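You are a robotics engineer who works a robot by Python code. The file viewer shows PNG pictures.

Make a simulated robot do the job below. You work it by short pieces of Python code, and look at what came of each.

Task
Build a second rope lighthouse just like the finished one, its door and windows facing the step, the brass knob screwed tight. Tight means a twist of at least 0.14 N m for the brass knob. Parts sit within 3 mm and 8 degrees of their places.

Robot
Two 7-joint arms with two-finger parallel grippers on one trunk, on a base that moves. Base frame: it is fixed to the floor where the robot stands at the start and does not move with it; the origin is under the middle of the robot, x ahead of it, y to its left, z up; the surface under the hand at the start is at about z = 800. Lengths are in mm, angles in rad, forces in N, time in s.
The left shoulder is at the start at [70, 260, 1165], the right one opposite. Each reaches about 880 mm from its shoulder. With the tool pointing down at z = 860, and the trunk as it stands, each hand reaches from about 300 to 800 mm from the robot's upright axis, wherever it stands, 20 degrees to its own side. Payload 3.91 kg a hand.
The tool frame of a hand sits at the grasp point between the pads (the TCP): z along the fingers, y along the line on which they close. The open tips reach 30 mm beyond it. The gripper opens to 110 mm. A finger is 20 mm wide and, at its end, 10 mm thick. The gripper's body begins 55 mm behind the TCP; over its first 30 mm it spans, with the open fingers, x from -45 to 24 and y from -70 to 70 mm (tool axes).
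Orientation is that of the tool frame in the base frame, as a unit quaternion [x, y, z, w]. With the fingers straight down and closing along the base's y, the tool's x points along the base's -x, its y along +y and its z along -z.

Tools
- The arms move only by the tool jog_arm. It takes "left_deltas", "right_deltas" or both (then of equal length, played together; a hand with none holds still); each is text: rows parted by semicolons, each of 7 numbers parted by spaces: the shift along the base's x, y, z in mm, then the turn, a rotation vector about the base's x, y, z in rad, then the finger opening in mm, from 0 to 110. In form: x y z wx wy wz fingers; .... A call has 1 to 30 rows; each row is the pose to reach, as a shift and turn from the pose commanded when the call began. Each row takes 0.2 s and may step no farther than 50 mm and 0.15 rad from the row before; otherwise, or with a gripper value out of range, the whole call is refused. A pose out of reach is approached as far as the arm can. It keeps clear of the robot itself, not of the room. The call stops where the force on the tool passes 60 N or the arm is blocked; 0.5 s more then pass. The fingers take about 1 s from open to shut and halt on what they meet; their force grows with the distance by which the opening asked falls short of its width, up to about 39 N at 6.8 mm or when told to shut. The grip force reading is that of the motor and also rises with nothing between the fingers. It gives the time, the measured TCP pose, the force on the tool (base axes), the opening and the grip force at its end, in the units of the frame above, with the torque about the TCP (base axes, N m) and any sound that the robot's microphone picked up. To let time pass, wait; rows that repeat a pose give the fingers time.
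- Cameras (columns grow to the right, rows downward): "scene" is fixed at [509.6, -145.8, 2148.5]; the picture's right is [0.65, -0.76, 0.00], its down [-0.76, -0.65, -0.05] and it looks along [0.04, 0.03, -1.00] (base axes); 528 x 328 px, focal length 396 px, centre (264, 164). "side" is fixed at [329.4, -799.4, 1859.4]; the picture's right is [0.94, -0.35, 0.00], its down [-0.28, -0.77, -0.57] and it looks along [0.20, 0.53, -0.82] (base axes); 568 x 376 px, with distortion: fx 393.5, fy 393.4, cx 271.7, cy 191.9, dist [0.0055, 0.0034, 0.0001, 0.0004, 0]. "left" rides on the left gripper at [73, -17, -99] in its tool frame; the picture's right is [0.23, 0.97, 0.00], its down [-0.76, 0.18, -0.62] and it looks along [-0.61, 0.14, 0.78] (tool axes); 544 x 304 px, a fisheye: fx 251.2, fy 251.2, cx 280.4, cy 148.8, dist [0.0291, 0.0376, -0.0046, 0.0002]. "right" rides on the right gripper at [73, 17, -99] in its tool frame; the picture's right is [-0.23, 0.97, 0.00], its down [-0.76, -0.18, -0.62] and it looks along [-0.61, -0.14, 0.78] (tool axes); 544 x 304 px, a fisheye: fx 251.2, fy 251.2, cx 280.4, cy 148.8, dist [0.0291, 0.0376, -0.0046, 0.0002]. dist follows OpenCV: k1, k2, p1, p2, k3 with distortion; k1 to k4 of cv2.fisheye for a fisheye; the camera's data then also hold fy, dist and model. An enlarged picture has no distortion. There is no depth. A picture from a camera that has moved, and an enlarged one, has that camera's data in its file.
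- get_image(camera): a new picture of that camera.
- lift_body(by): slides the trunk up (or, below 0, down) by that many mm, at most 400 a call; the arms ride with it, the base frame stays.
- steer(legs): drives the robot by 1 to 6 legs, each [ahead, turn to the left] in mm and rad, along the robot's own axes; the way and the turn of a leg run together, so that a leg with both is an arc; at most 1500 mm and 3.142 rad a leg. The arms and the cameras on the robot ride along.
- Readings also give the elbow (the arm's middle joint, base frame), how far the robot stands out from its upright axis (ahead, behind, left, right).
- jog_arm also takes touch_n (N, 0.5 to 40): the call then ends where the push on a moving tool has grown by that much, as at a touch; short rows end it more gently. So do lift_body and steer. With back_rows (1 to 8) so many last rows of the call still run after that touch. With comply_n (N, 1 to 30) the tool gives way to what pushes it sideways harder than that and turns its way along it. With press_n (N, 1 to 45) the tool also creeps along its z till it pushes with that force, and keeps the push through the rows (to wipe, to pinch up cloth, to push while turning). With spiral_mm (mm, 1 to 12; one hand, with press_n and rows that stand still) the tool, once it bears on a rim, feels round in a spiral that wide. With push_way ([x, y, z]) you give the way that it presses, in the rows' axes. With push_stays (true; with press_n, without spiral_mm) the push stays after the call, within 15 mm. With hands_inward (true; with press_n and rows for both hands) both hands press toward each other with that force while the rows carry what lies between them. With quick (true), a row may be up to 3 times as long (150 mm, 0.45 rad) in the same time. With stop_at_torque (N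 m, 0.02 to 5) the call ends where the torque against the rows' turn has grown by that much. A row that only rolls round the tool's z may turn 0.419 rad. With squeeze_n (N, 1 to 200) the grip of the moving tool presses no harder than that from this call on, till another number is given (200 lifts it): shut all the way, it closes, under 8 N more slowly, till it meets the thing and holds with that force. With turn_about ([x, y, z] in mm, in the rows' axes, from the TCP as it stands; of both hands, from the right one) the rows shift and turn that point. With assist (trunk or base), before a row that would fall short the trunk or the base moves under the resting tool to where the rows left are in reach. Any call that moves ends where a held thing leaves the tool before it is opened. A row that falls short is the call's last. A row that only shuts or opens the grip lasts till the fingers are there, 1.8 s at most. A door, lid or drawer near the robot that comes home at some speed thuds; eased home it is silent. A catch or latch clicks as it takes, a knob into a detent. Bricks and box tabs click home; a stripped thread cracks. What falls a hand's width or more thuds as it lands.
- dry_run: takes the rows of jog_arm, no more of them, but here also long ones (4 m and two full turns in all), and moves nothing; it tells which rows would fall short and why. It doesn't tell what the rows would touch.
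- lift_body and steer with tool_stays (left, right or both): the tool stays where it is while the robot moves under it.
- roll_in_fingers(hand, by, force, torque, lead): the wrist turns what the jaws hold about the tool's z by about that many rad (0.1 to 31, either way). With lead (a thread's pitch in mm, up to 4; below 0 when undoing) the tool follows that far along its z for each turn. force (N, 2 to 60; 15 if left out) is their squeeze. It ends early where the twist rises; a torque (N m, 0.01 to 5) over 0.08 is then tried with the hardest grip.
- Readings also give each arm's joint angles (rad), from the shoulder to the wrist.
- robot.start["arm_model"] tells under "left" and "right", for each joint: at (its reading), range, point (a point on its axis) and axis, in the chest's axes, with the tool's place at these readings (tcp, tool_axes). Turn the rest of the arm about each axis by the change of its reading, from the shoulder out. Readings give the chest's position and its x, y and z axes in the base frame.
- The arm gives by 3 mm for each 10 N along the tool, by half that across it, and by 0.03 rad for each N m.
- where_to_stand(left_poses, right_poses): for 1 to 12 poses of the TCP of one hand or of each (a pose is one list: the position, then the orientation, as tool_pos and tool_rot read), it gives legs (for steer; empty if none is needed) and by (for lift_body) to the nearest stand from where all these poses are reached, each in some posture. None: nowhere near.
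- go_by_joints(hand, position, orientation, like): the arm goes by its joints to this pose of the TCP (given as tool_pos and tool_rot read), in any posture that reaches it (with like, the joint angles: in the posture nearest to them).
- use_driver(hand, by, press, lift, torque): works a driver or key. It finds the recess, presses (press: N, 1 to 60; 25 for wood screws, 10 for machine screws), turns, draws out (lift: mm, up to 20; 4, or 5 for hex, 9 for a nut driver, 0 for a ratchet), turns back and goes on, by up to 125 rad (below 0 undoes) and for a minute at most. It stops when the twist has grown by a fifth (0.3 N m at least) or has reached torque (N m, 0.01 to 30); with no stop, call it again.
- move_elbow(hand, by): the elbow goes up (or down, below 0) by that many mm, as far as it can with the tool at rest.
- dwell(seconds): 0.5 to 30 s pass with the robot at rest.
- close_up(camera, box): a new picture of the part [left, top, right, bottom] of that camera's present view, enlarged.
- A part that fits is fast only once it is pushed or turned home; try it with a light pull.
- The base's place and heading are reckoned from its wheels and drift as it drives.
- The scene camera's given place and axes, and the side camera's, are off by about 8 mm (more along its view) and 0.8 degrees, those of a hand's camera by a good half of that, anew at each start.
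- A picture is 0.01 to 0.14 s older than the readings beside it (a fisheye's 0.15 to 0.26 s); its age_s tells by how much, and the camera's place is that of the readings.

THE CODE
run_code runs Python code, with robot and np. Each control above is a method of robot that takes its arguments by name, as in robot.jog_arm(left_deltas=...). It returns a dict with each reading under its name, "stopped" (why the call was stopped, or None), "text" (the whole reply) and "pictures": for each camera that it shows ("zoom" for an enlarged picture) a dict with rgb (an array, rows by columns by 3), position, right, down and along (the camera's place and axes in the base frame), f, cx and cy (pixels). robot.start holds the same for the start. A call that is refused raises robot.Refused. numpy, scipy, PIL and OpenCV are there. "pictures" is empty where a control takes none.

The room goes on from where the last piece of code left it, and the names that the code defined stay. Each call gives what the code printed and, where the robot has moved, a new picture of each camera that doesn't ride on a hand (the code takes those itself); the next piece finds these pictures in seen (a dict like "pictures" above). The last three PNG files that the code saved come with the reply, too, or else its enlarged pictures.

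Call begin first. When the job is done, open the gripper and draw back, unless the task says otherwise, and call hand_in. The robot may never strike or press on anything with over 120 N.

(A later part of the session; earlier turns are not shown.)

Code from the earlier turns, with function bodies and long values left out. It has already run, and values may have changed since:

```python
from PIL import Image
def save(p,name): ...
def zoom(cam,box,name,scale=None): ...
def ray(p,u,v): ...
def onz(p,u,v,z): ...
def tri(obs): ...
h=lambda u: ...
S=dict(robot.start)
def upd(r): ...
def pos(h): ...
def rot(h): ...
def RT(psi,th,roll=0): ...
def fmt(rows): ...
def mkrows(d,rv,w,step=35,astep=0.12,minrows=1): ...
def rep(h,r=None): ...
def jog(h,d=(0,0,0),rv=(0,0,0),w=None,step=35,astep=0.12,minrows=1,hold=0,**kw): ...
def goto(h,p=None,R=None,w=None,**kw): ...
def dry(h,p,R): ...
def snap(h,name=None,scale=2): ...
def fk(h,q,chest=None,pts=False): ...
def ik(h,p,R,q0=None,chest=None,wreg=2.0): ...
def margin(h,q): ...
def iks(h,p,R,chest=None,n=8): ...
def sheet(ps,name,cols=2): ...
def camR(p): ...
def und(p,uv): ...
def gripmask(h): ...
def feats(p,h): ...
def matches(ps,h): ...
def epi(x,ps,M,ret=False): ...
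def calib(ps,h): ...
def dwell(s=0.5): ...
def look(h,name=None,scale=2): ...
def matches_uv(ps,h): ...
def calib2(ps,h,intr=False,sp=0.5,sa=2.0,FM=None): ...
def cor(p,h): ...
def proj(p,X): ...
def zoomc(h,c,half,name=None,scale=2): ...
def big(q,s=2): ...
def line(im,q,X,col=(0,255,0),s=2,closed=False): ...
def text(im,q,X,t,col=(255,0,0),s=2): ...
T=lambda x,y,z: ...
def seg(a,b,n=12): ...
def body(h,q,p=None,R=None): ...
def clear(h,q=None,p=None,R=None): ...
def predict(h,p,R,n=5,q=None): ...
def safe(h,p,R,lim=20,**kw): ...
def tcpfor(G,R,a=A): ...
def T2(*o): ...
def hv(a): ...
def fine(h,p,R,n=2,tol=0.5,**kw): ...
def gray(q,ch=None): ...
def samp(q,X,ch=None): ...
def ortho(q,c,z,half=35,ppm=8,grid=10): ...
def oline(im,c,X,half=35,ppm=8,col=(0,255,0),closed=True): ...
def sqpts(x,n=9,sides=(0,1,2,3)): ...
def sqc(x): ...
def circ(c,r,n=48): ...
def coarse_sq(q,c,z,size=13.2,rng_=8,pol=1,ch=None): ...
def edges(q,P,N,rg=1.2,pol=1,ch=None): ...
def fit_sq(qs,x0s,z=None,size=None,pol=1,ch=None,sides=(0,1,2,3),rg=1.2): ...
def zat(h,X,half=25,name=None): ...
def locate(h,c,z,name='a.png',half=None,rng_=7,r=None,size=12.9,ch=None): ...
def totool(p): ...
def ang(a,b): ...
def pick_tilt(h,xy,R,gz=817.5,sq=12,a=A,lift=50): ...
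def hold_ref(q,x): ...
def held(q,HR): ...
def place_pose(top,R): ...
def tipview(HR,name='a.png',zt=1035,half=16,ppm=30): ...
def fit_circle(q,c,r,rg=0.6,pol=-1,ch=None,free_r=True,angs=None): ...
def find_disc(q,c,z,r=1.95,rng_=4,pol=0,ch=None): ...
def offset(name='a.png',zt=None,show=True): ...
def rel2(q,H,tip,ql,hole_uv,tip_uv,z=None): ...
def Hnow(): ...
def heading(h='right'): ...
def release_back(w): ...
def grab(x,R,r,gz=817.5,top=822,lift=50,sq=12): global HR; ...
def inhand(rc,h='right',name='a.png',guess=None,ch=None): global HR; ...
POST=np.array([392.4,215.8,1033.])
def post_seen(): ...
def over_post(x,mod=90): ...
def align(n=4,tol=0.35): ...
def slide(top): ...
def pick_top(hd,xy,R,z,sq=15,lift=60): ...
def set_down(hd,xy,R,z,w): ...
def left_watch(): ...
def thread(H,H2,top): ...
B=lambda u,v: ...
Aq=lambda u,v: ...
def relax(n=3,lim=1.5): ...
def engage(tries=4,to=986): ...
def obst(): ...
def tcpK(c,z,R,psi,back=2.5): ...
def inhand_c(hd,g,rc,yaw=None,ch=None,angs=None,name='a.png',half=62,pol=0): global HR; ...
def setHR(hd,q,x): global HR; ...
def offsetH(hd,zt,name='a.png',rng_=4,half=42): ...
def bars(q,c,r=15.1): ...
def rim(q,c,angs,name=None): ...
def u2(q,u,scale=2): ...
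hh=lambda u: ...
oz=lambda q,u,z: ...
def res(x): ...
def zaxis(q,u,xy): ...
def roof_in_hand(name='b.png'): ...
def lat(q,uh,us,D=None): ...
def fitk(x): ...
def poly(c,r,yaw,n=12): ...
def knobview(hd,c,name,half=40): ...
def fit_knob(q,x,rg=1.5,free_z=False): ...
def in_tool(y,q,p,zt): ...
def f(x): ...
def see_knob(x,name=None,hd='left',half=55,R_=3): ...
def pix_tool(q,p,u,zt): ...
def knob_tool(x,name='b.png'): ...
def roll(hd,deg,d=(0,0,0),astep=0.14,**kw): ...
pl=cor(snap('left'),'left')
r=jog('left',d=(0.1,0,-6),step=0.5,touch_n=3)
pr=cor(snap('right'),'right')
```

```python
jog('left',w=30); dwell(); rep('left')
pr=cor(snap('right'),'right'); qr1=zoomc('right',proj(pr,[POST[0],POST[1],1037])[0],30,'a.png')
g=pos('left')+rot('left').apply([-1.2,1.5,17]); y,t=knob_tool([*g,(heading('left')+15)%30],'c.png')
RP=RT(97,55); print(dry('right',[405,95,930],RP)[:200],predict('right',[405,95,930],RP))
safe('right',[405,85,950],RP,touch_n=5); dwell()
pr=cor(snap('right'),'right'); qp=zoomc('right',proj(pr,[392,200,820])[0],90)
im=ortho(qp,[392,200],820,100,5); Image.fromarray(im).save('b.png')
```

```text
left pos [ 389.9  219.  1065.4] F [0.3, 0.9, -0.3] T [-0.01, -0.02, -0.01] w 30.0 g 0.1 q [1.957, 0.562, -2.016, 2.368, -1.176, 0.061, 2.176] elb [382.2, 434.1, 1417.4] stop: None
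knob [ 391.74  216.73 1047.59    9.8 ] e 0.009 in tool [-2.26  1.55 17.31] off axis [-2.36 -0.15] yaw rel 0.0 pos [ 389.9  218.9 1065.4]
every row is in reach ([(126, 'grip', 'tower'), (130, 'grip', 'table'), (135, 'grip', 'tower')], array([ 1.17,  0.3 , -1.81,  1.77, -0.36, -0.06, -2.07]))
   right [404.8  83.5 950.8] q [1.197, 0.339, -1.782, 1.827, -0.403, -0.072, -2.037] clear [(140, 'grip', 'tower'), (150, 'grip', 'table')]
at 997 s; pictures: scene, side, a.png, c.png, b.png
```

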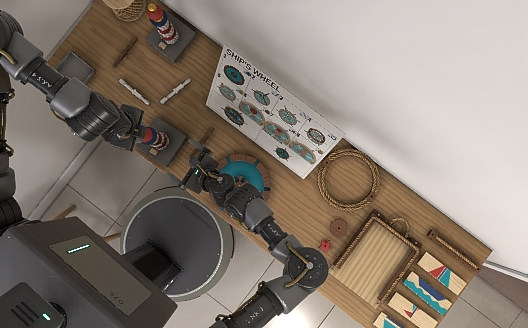

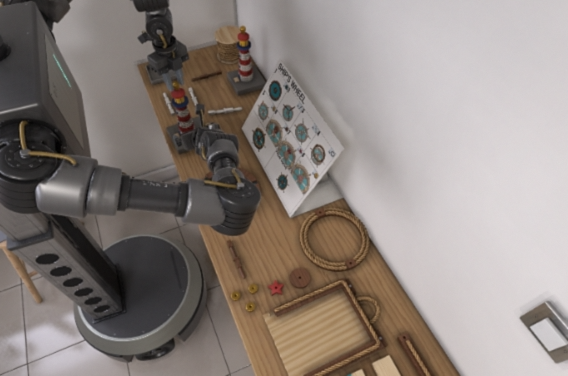

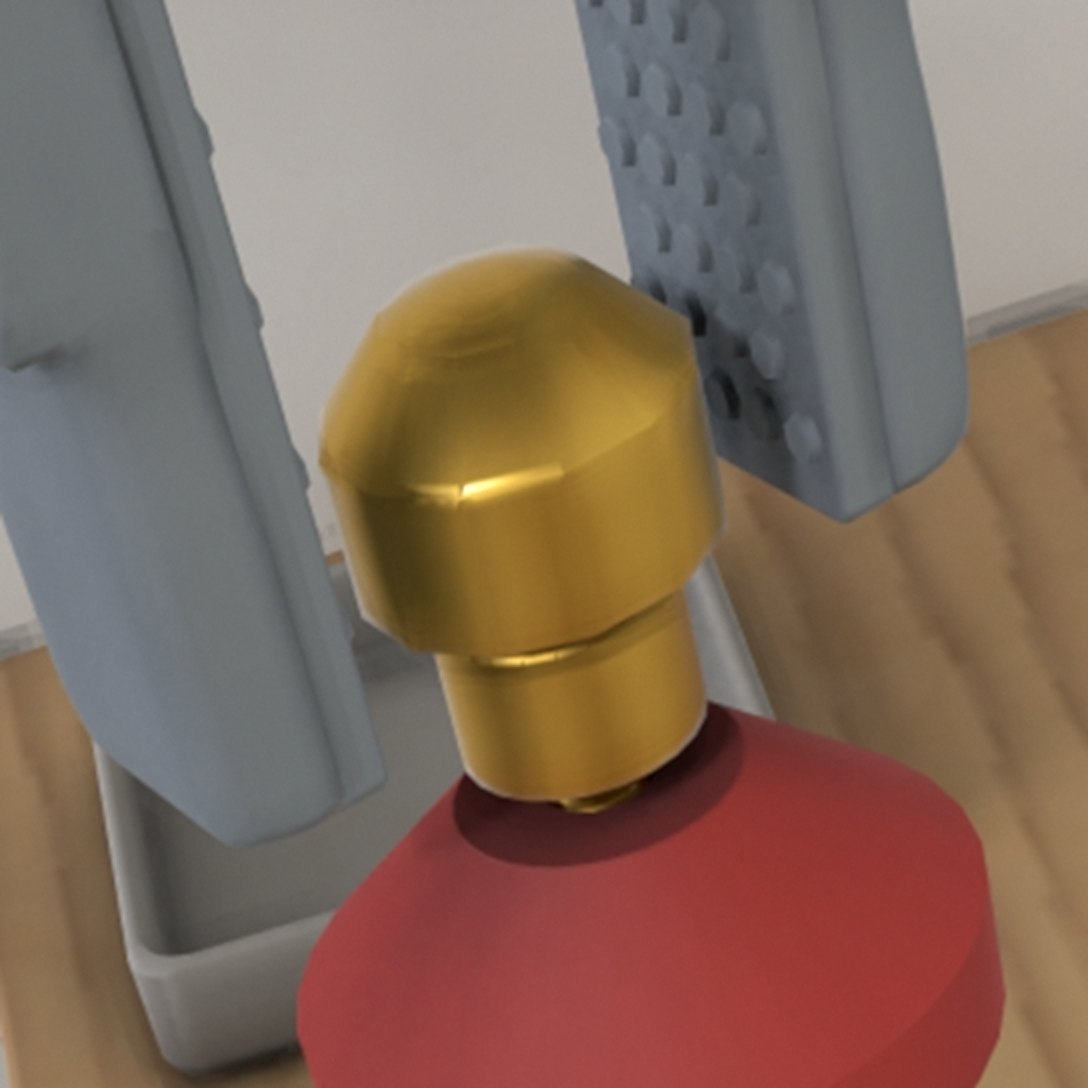

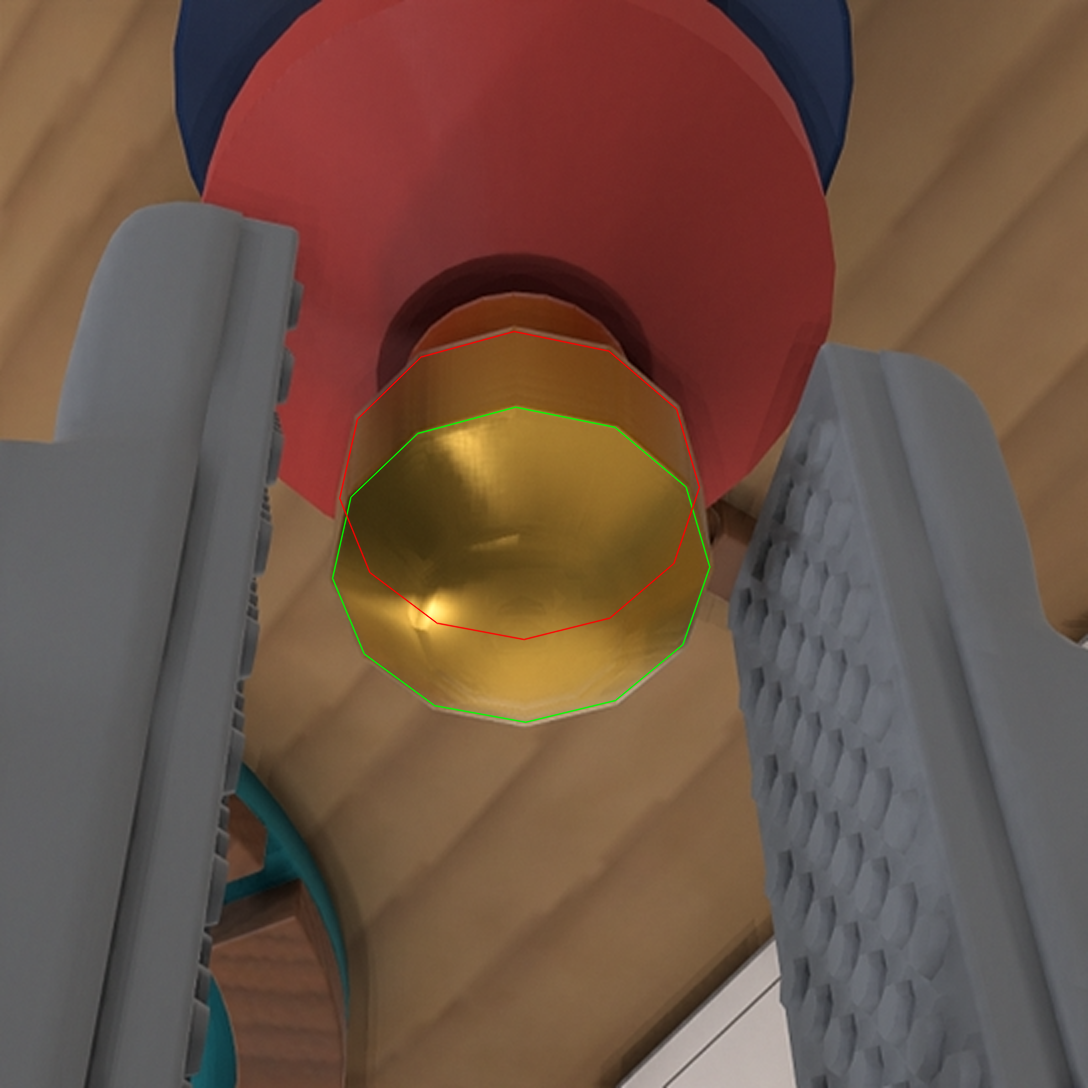

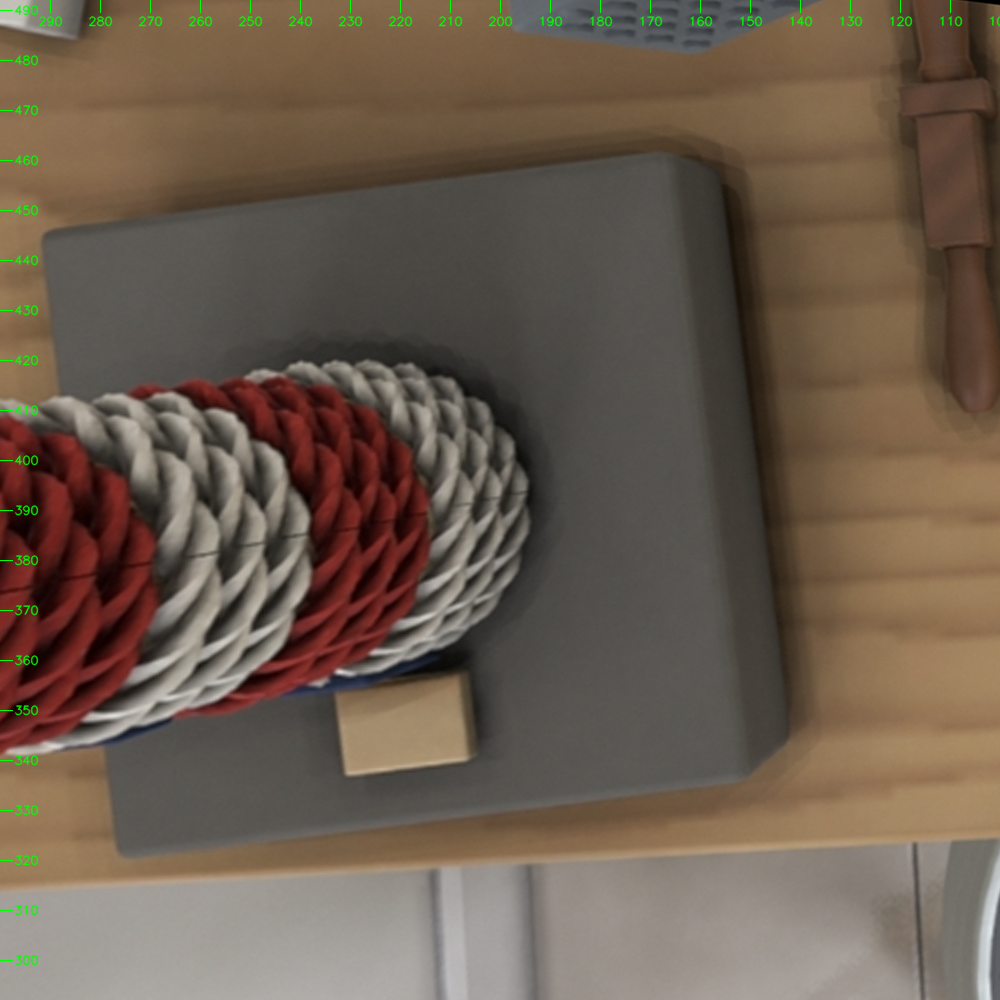

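```python
PP=np.r_[POST[:2],0]+63*hv(277.1); RP=RT(97.1,55)
print(predict('right',PP+[0,0,852],RP))
safe('right',PP+[0,-25,900],RP,w=70,touch_n=5)
safe('right',PP+[0,0,868],RP,touch_n=4); fine('right',PP+[0,0,866],RP,2,touch_n=3)
r=jog('right',d=(0,0,-24),step=1.2,touch_n=3); dwell(); rep('right'); assert r['stopped']
r=upd(robot.jog_arm(right_deltas=fmt([[0,0,0,0,0,0,70]]*8),press_n=14,push_way=[0,0,-1],push_stays=True)); print(r['text'][-400:]); dwell(); rep('right')
pr=cor(snap('right','a.png'),'right'); PR0=pr
```

```text
([(52, 'grip', 'table'), (62, 'cam', 'tower'), (66, 'grip', 'tower')], array([ 1.03,  0.12, -1.85,  1.46, -0.3 , -0.01, -2.19]))
SHORT 3.0 0.007 time: 1000.0
left_tool_pos: [390.0, 219.0, 1065.4]
left_tool_rot: [0.539, 0.842, -0.001, 0.003]
left_force: [0.1, -0.1, -0.1]
left_wrist_torque: [-0.01, -0.04, 0.03]
left_width: 30.0
left_grasp_force: 0.0
left_joint angles: [1.955, 0.562, -2.016, 2.368, -1.176, 0.061, 2.176]
left_elbow: [384.7, 437.
   right [401.6 130.9 899.4] q [1.11, 0.199, -1.824, 1.635, -0.342, -0.059, -2.114] clear [(88, 'grip', 'tower'), (97, 'cam', 'tower')]
   right [400.1 152.8 867.4] q [1.051, 0.129, -1.841, 1.508, -0.309, -0.037, -2.157] clear [(66, 'cam', 'tower'), (66, 'grip', 'table')]
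SHORT 3.1 0.004 time: 1004.6
left_tool_pos: [389.9, 219.0, 1065.4]
left_tool_rot: [0.539, 0.842, -0.001, 0.003]
left_force: [-0.5, 0.5, 0.1]
left_wrist_torque: [-0.02, -0.02, -0.02]
left_width: 30.0
left_grasp_force: 0.0
left_joint angles: [1.955, 0.562, -2.016, 2.368, -1.176, 0.061, 2.176]
left_elbow: [384.7, 437.
STOPPED: stopped in row 16 (right hand): the force on the tool changed by as much as was asked; the commanded pose now lies on the row's line, as far along as the tool got
right pos [400.5 154.5 852.2] F [-0.1, 0.2, 1.7] T [0.01, 0.02, 0.01] w 70.8 g 0.0 q [1.026, 0.115, -1.854, 1.461, -0.291, -0.009, -2.189] elb [387.4, -273.9, 1099.6] stop: None
les: [1.019, 0.117, -1.852, 1.45, -0.279, 0.009, -2.197]
right_elbow: [390.4, -274.3, 1100.4]
right joints allow a turn about the tool's z of: [5.411, -1.222]
trunk travel left (down, up): [-815.0, 125.0]
robot x, y, heading: [-2.9, -2.8, 0.004]
stands out: [485.0, 284.0, 513.0, 346.0]
chest position: [-1.3, 0.9, 1306.1]
chest axes: [[1.0, 0.0, 0.0009], [0.0, 1.0, 0.0004], [-0.0009, -0.0004, 1.0]]
right pos [398.4 154.5 851.2] F [-0.6, -0.3, 14.7] T [0.29, 0.23, 0.01] w 70.8 g 0.1 q [1.018, 0.119, -1.852, 1.45, -0.279, 0.009, -2.197] elb [390.4, -274.3, 1100.4] stop: None
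at 1012 s; pictures: scene, side, a.png
```

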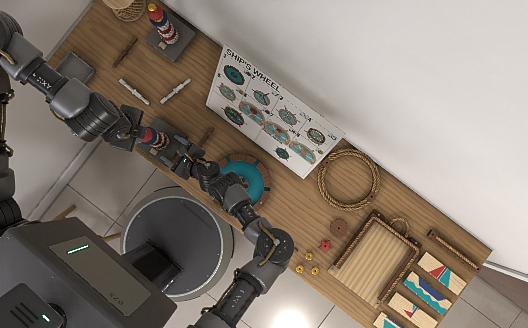

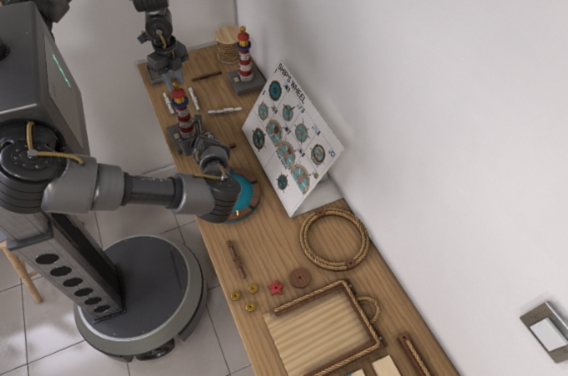

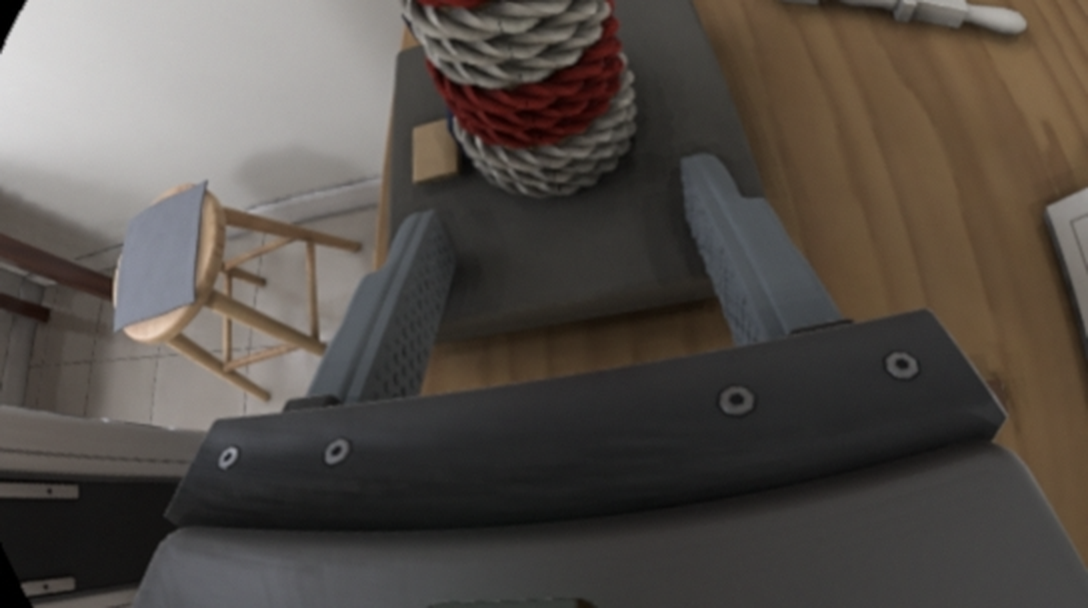

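```python
AX=np.array([0.3,1.5])
def centre(y,n=4,zt=16.5,tol=0.35):
    y,t=knob_tool(y,'c.png')
    for i in range(n):
        d=rot('left').apply([*(t[:2]-AX),0]); d[2]=(zt-t[2])*(abs(zt-t[2])>0.8)
        if np.linalg.norm(d[:2])<tol: break
        jog('left',d=d*0.9,hold=2); y,t=knob_tool(y,'c.png')
    return y,t
y,t=centre(y); rep('left'); rep('right')
```

```text
knob [ 391.54  216.07 1047.24   10.09] e 0.007 in tool [-2.28  2.54 17.51] off axis [-2.58  1.04] yaw rel 0.3 pos [ 389.6  218.2 1066.6]
knob [ 392.13  216.25 1046.07   10.04] e 0.006 in tool [ 0.42  1.53 16.67] off axis [0.12 0.03] yaw rel 0.4 pos [ 391.7  216.4 1065.6]
left pos [ 391.7  216.4 1065.6] F [1.2, 0.5, 0.0] T [0.03, 0.04, 0.0] w 30.0 g 0.0 q [1.951, 0.557, -2.016, 2.358, -1.175, 0.061, 2.173] elb [387.8, 434.3, 1421.5] stop: None
right pos [398.5 154.4 851.2] F [-0.5, 0.4, 15.2] T [0.21, 0.24, 0.01] w 70.8 g 0.0 q [1.019, 0.119, -1.852, 1.45, -0.279, 0.009, -2.197] elb [390.4, -274.3, 1100.4] stop: None
at 1013 s; pictures: scene, side, c.png
```

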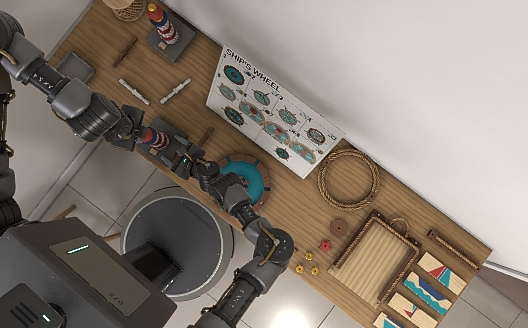

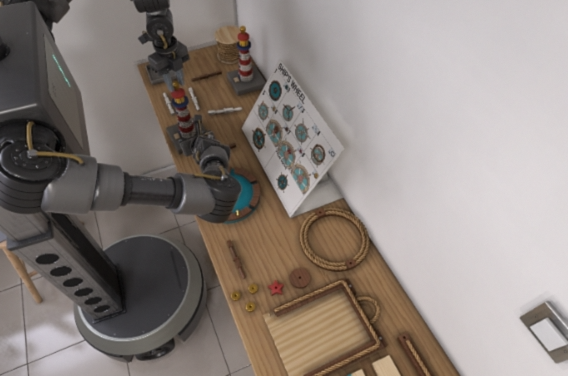

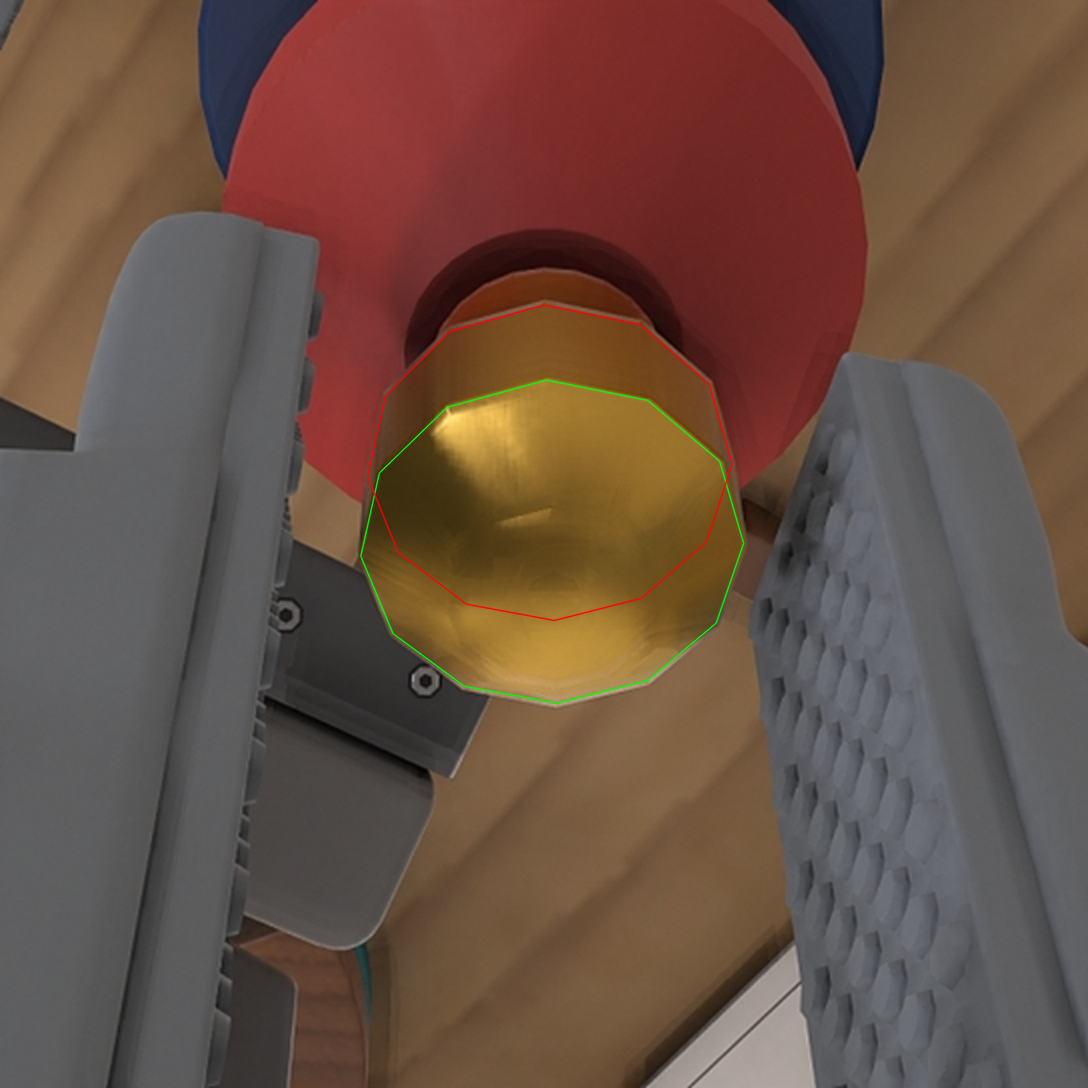

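```python
def ft(n=3):
    Fs=[];Ts=[]
    for i in range(n):
        dwell(0.5); Fs.append(S['left_force']); Ts.append(S['left_wrist_torque'])
    print('L F',np.mean(Fs,0).round(1),'T',np.mean(Ts,0).round(3),'z',pos('left')[2],'hd %.1f'%heading('left'),'w',S['left_width'],'| R F',S['right_force'])
    return np.mean(Fs,0),np.mean(Ts,0)
def gapview(name):
    pl=cor(snap('left'),'left'); return zoomc('left',proj(pl,pos('left')+[0,0,-30])[0],36,name)
gapview('a.png')
jog('left',w=0,squeeze_n=10); ft()
jog('left',d=(0,0,-0.7),hold=1); ft()
for i in range(2):
    r=roll('left',-90,d=(0,0,-0.25),astep=0.12,stop_at_torque=0.12); ft()
    if r['stopped']: break
gapview('b.png')
```

```text
L F [-2.2  1.7  0. ] T [ 0.017  0.05  -0.003] z 1064.4 hd 114.7 w 20.8 | R F [-0.1, -0.1, 15.1]
L F [-2.4  1.2  1.5] T [0.027 0.06  0.017] z 1064.4 hd 114.7 w 20.8 | R F [0.0, 0.8, 15.2]
L F [ 0.1 -1.   1.9] T [-0.02   0.03  -0.027] z 1063.3 hd 24.7 w 20.8 | R F [0.3, -0.7, 14.5]
L F [-0.6 -1.6 -0.2] T [-0.027  0.02  -0.017] z 1063.9 hd -65.2 w 20.8 | R F [0.0, 1.4, 14.5]
at 1027 s; pictures: scene, side, a.png, b.png
```

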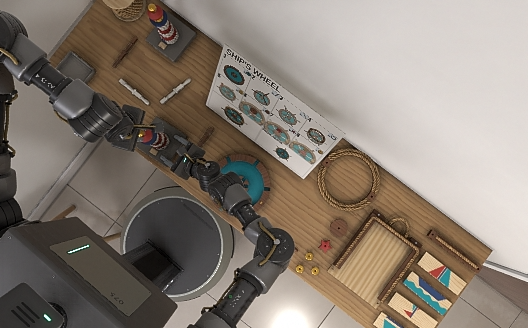

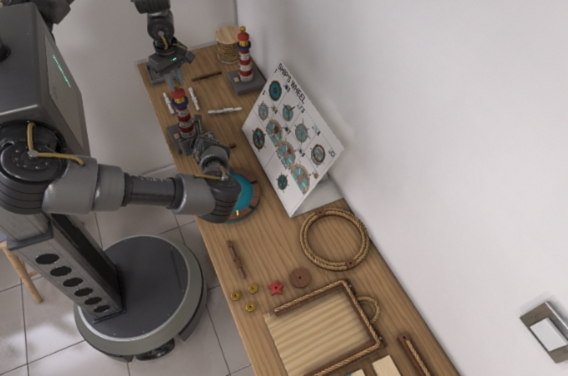

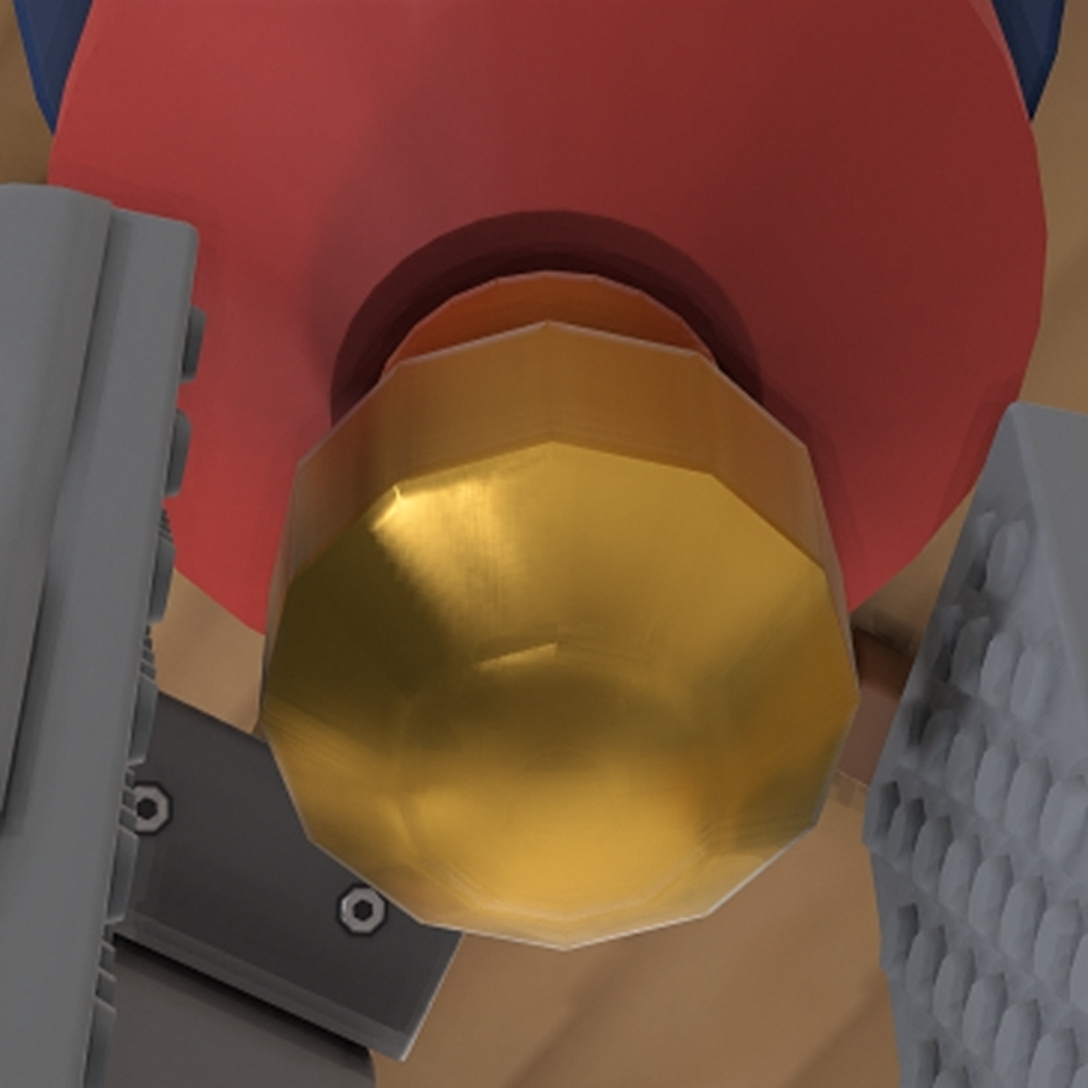

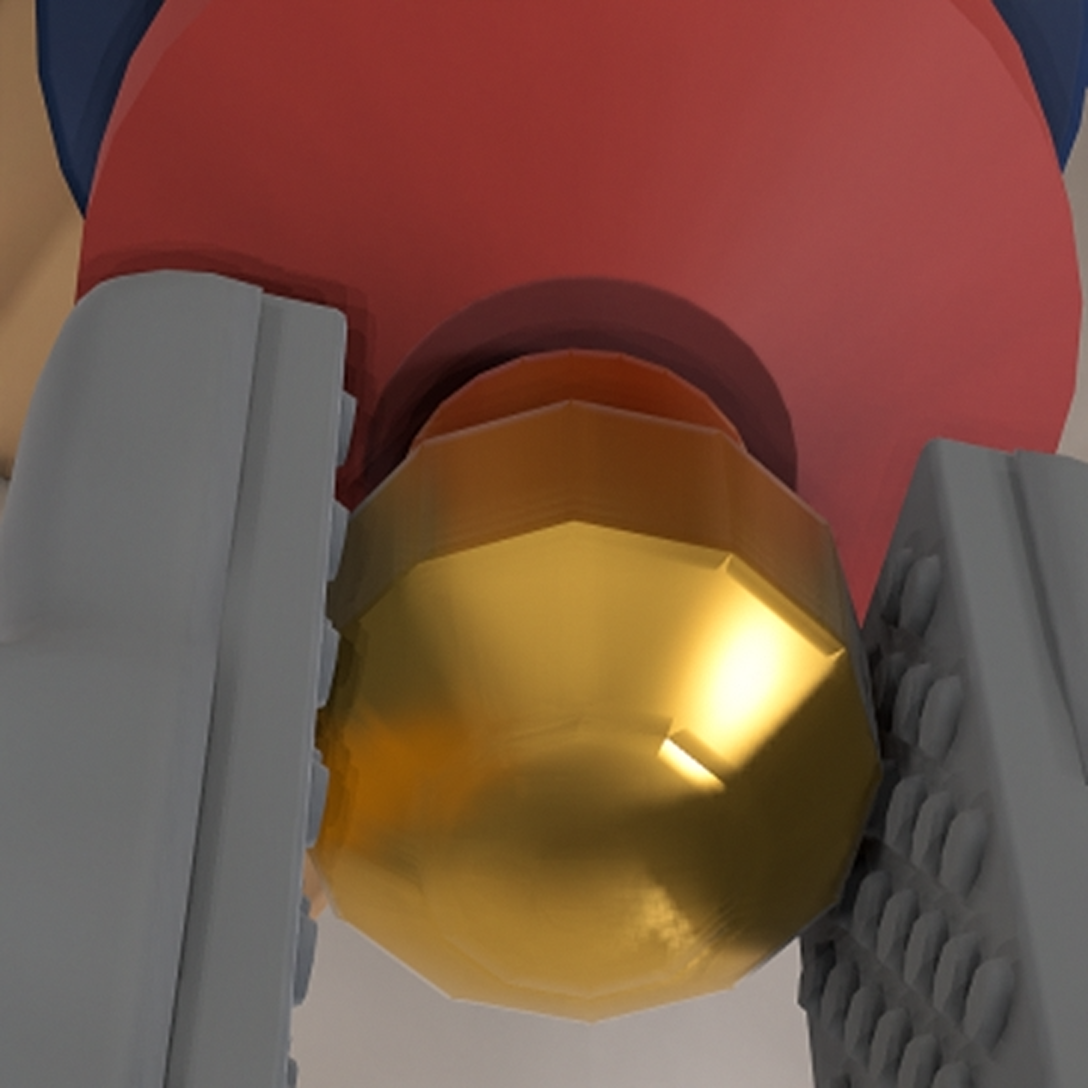

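```python
r=roll('left',-90,d=(0,0,-0.35),astep=0.12,stop_at_torque=0.1); ft(2)
jog('left',w=31); roll('left',135,astep=0.14); roll('left',135,astep=0.14); dwell()
y,t=knob_tool(y,'c.png'); gapview('a.png'); rep('right')
```

```text
L F [-0.4 -1.7 -0.4] T [-0.03   0.02  -0.015] z 1063.6 hd -155.4 w 20.8 | R F [-0.7, -0.8, 13.9]
knob [ 391.67  216.26 1046.97   10.43] e 0.012 in tool [ 0.57  0.92 14.9 ] off axis [ 0.27 -0.58] yaw rel 0.9 pos [ 392.5  217.2 1061.7]
right pos [399.5 154.6 851.9] F [-0.3, -0.1, 14.1] T [0.22, 0.24, -0.02] w 70.8 g 0.1 q [1.016, 0.115, -1.854, 1.443, -0.278, 0.012, -2.201] elb [387.1, -274.6, 1097.4] stop: None
at 1042 s; pictures: scene, side, c.png, a.png
```

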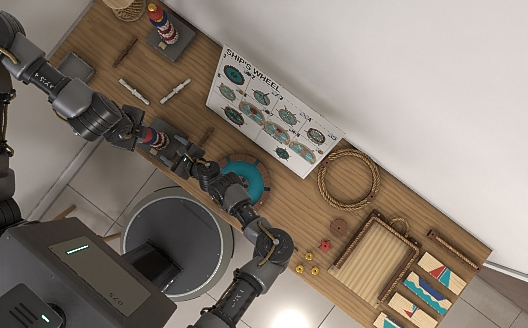

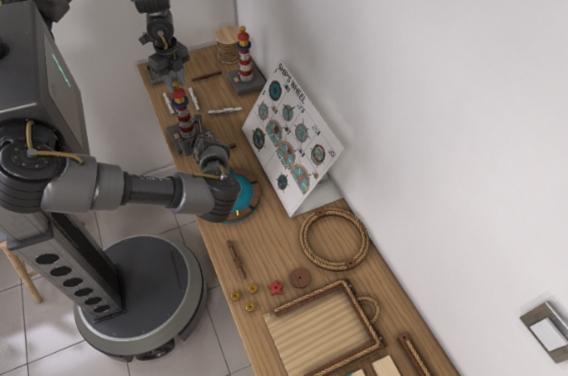

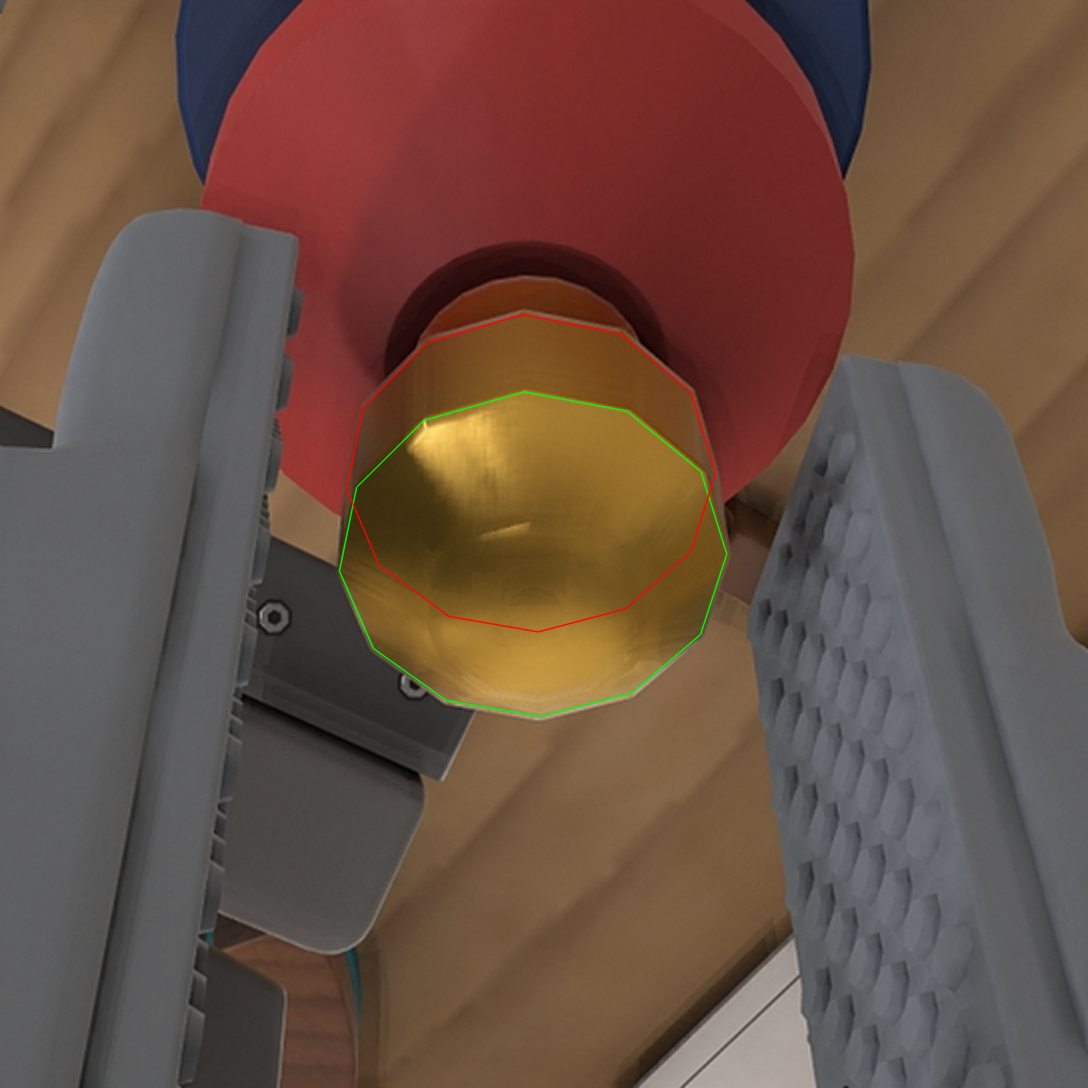

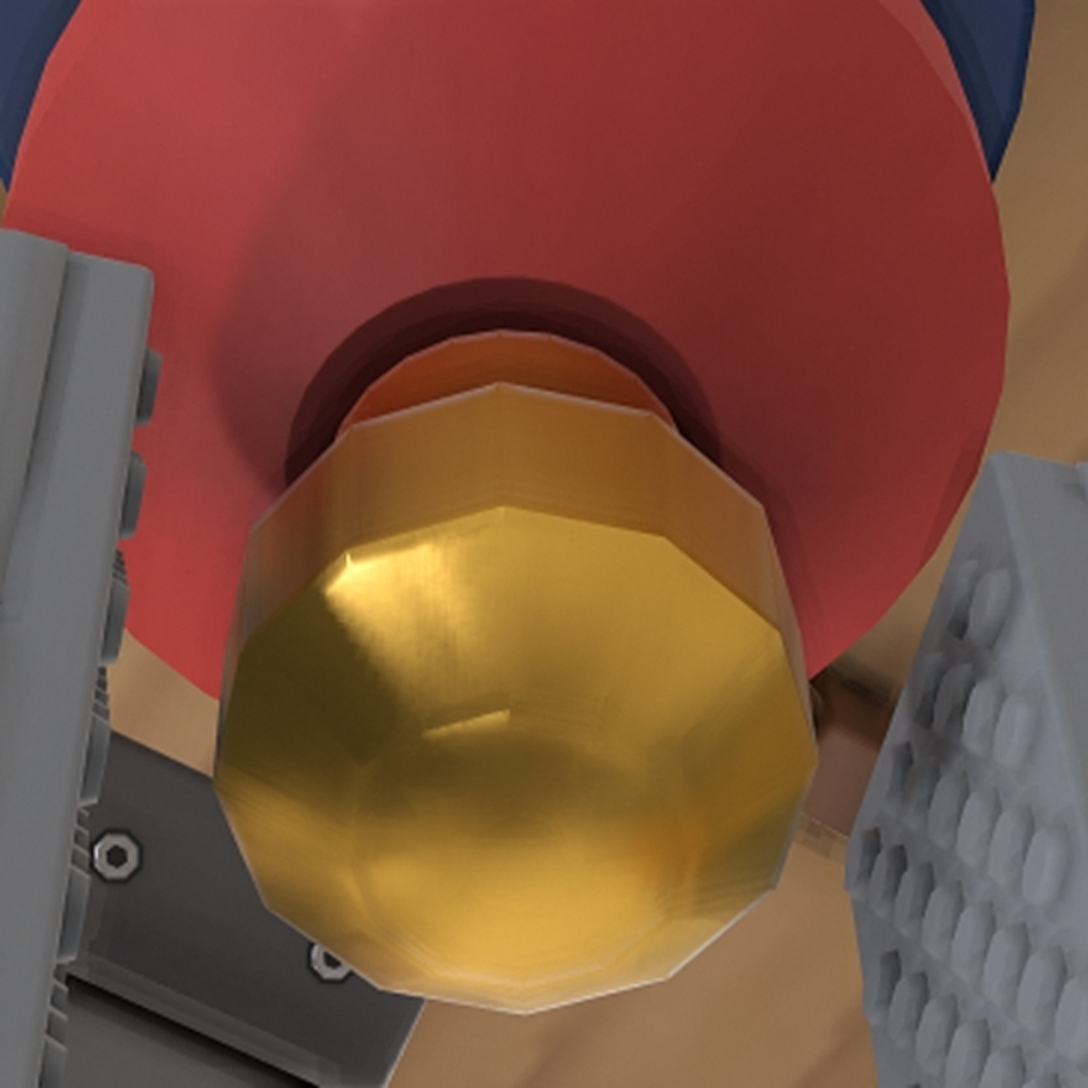

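```python
def stroke(y):
    y,t=centre(y,n=3,zt=16,tol=0.45)
    jog('left',w=0,squeeze_n=7); F,T0=ft(1)
    for i in range(3):
        r=roll('left',-90,d=(0,0,-0.25-0.1*np.clip(-F[2],-2,2)),astep=0.1,stop_at_torque=0.08); F,T=ft(1)
        if r['stopped']: ft(3); return y,True
    jog('left',w=31); roll('left',135,astep=0.14); roll('left',135,astep=0.14); dwell()
    return y-[0,0,0.75,0],False
for k in range(2):
    y,done=stroke(y)
    if done: break
gapview('a.png'); rep('left')
```

```text
knob [ 391.64  216.35 1047.13   10.3 ] e 0.003 in tool [ 0.66  0.94 14.75] off axis [ 0.36 -0.56] yaw rel 0.8 pos [ 392.5  217.1 1061.7]
knob [ 390.83  217.18 1046.51   10.62] e 0.018 in tool [ 0.62  1.69 16.31] off axis [0.32 0.19] yaw rel 1.1 pos [ 390.5  216.2 1062.8]
L F [-1.1 -0.6 -0.6] T [ 0.01 -0.03 -0.01] z 1062.9 hd 114.5 w 20.8 | R F [-0.2, -0.4, 13.5]
L F [-2.1 -1.9 -1.3] T [-0.01  0.05  0.02] z 1062.7 hd 24.5 w 20.8 | R F [0.4, -0.1, 14.3]
L F [-2.3  1.6  0. ] T [ 0.03  0.04 -0.02] z 1063.2 hd -65.3 w 20.8 | R F [0.1, 0.2, 15.1]
L F [ 3.6 -0.7  0.1] T [0.04 0.   0.  ] z 1062.8 hd -155.7 w 20.8 | R F [-0.3, 0.0, 14.2]
knob [ 391.48  215.61 1045.43   10.94] e 0.007 in tool [-0.2   1.46 16.3 ] off axis [-0.5  -0.04] yaw rel 1.3 pos [ 391.5  216.7 1063.3]
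knob [ 391.46  215.62 1045.39   10.93] e 0.011 in tool [-0.18  1.45 16.34] off axis [-0.48 -0.05] yaw rel 1.3 pos [ 391.5  216.7 1063.3]
knob [ 391.94  217.28 1044.34   10.97] e 0.008 in tool [ 0.79  1.98 16.66] off axis [0.49 0.48] yaw rel 1.3 pos [ 390.7  216.3 1062.9]
knob [ 390.79  216.7  1045.21   11.17] e 0.006 in tool [ 0.18  0.78 17.05] off axis [-0.12 -0.72] yaw rel 1.5 pos [ 392.   215.6 1063. ]
L F [-3.   0.9 -0.8] T [-0.01  0.05 -0.04] z 1063.5 hd 114.7 w 21.1 | R F [0.7, 0.9, 14.4]
L F [ 0.9 -1.1  1.6] T [ 0.04  0.   -0.02] z 1063.2 hd 24.5 w 21.1 | R F [1.1, -0.5, 14.9]
L F [ 0.2 -0.4  0.4] T [-0.01  0.03 -0.02] z 1063.0 hd -65.5 w 21.1 | R F [0.2, 0.2, 15.8]
L F [-1.1 -3.1 -0.3] T [-0.01  0.03  0.03] z 1062.8 hd -155.3 w 21.1 | R F [0.7, -0.7, 14.7]
left pos [ 391.6  216.8 1060.7] F [0.3, 0.1, -0.4] T [0.0, -0.02, -0.01] w 31.1 g 0.0 q [1.934, 0.559, -2.002, 2.354, -1.192, 0.052, 2.169] elb [388.9, 438.0, 1409.6] stop: None
at 1094 s; pictures: scene, side, c.png, a.png
```

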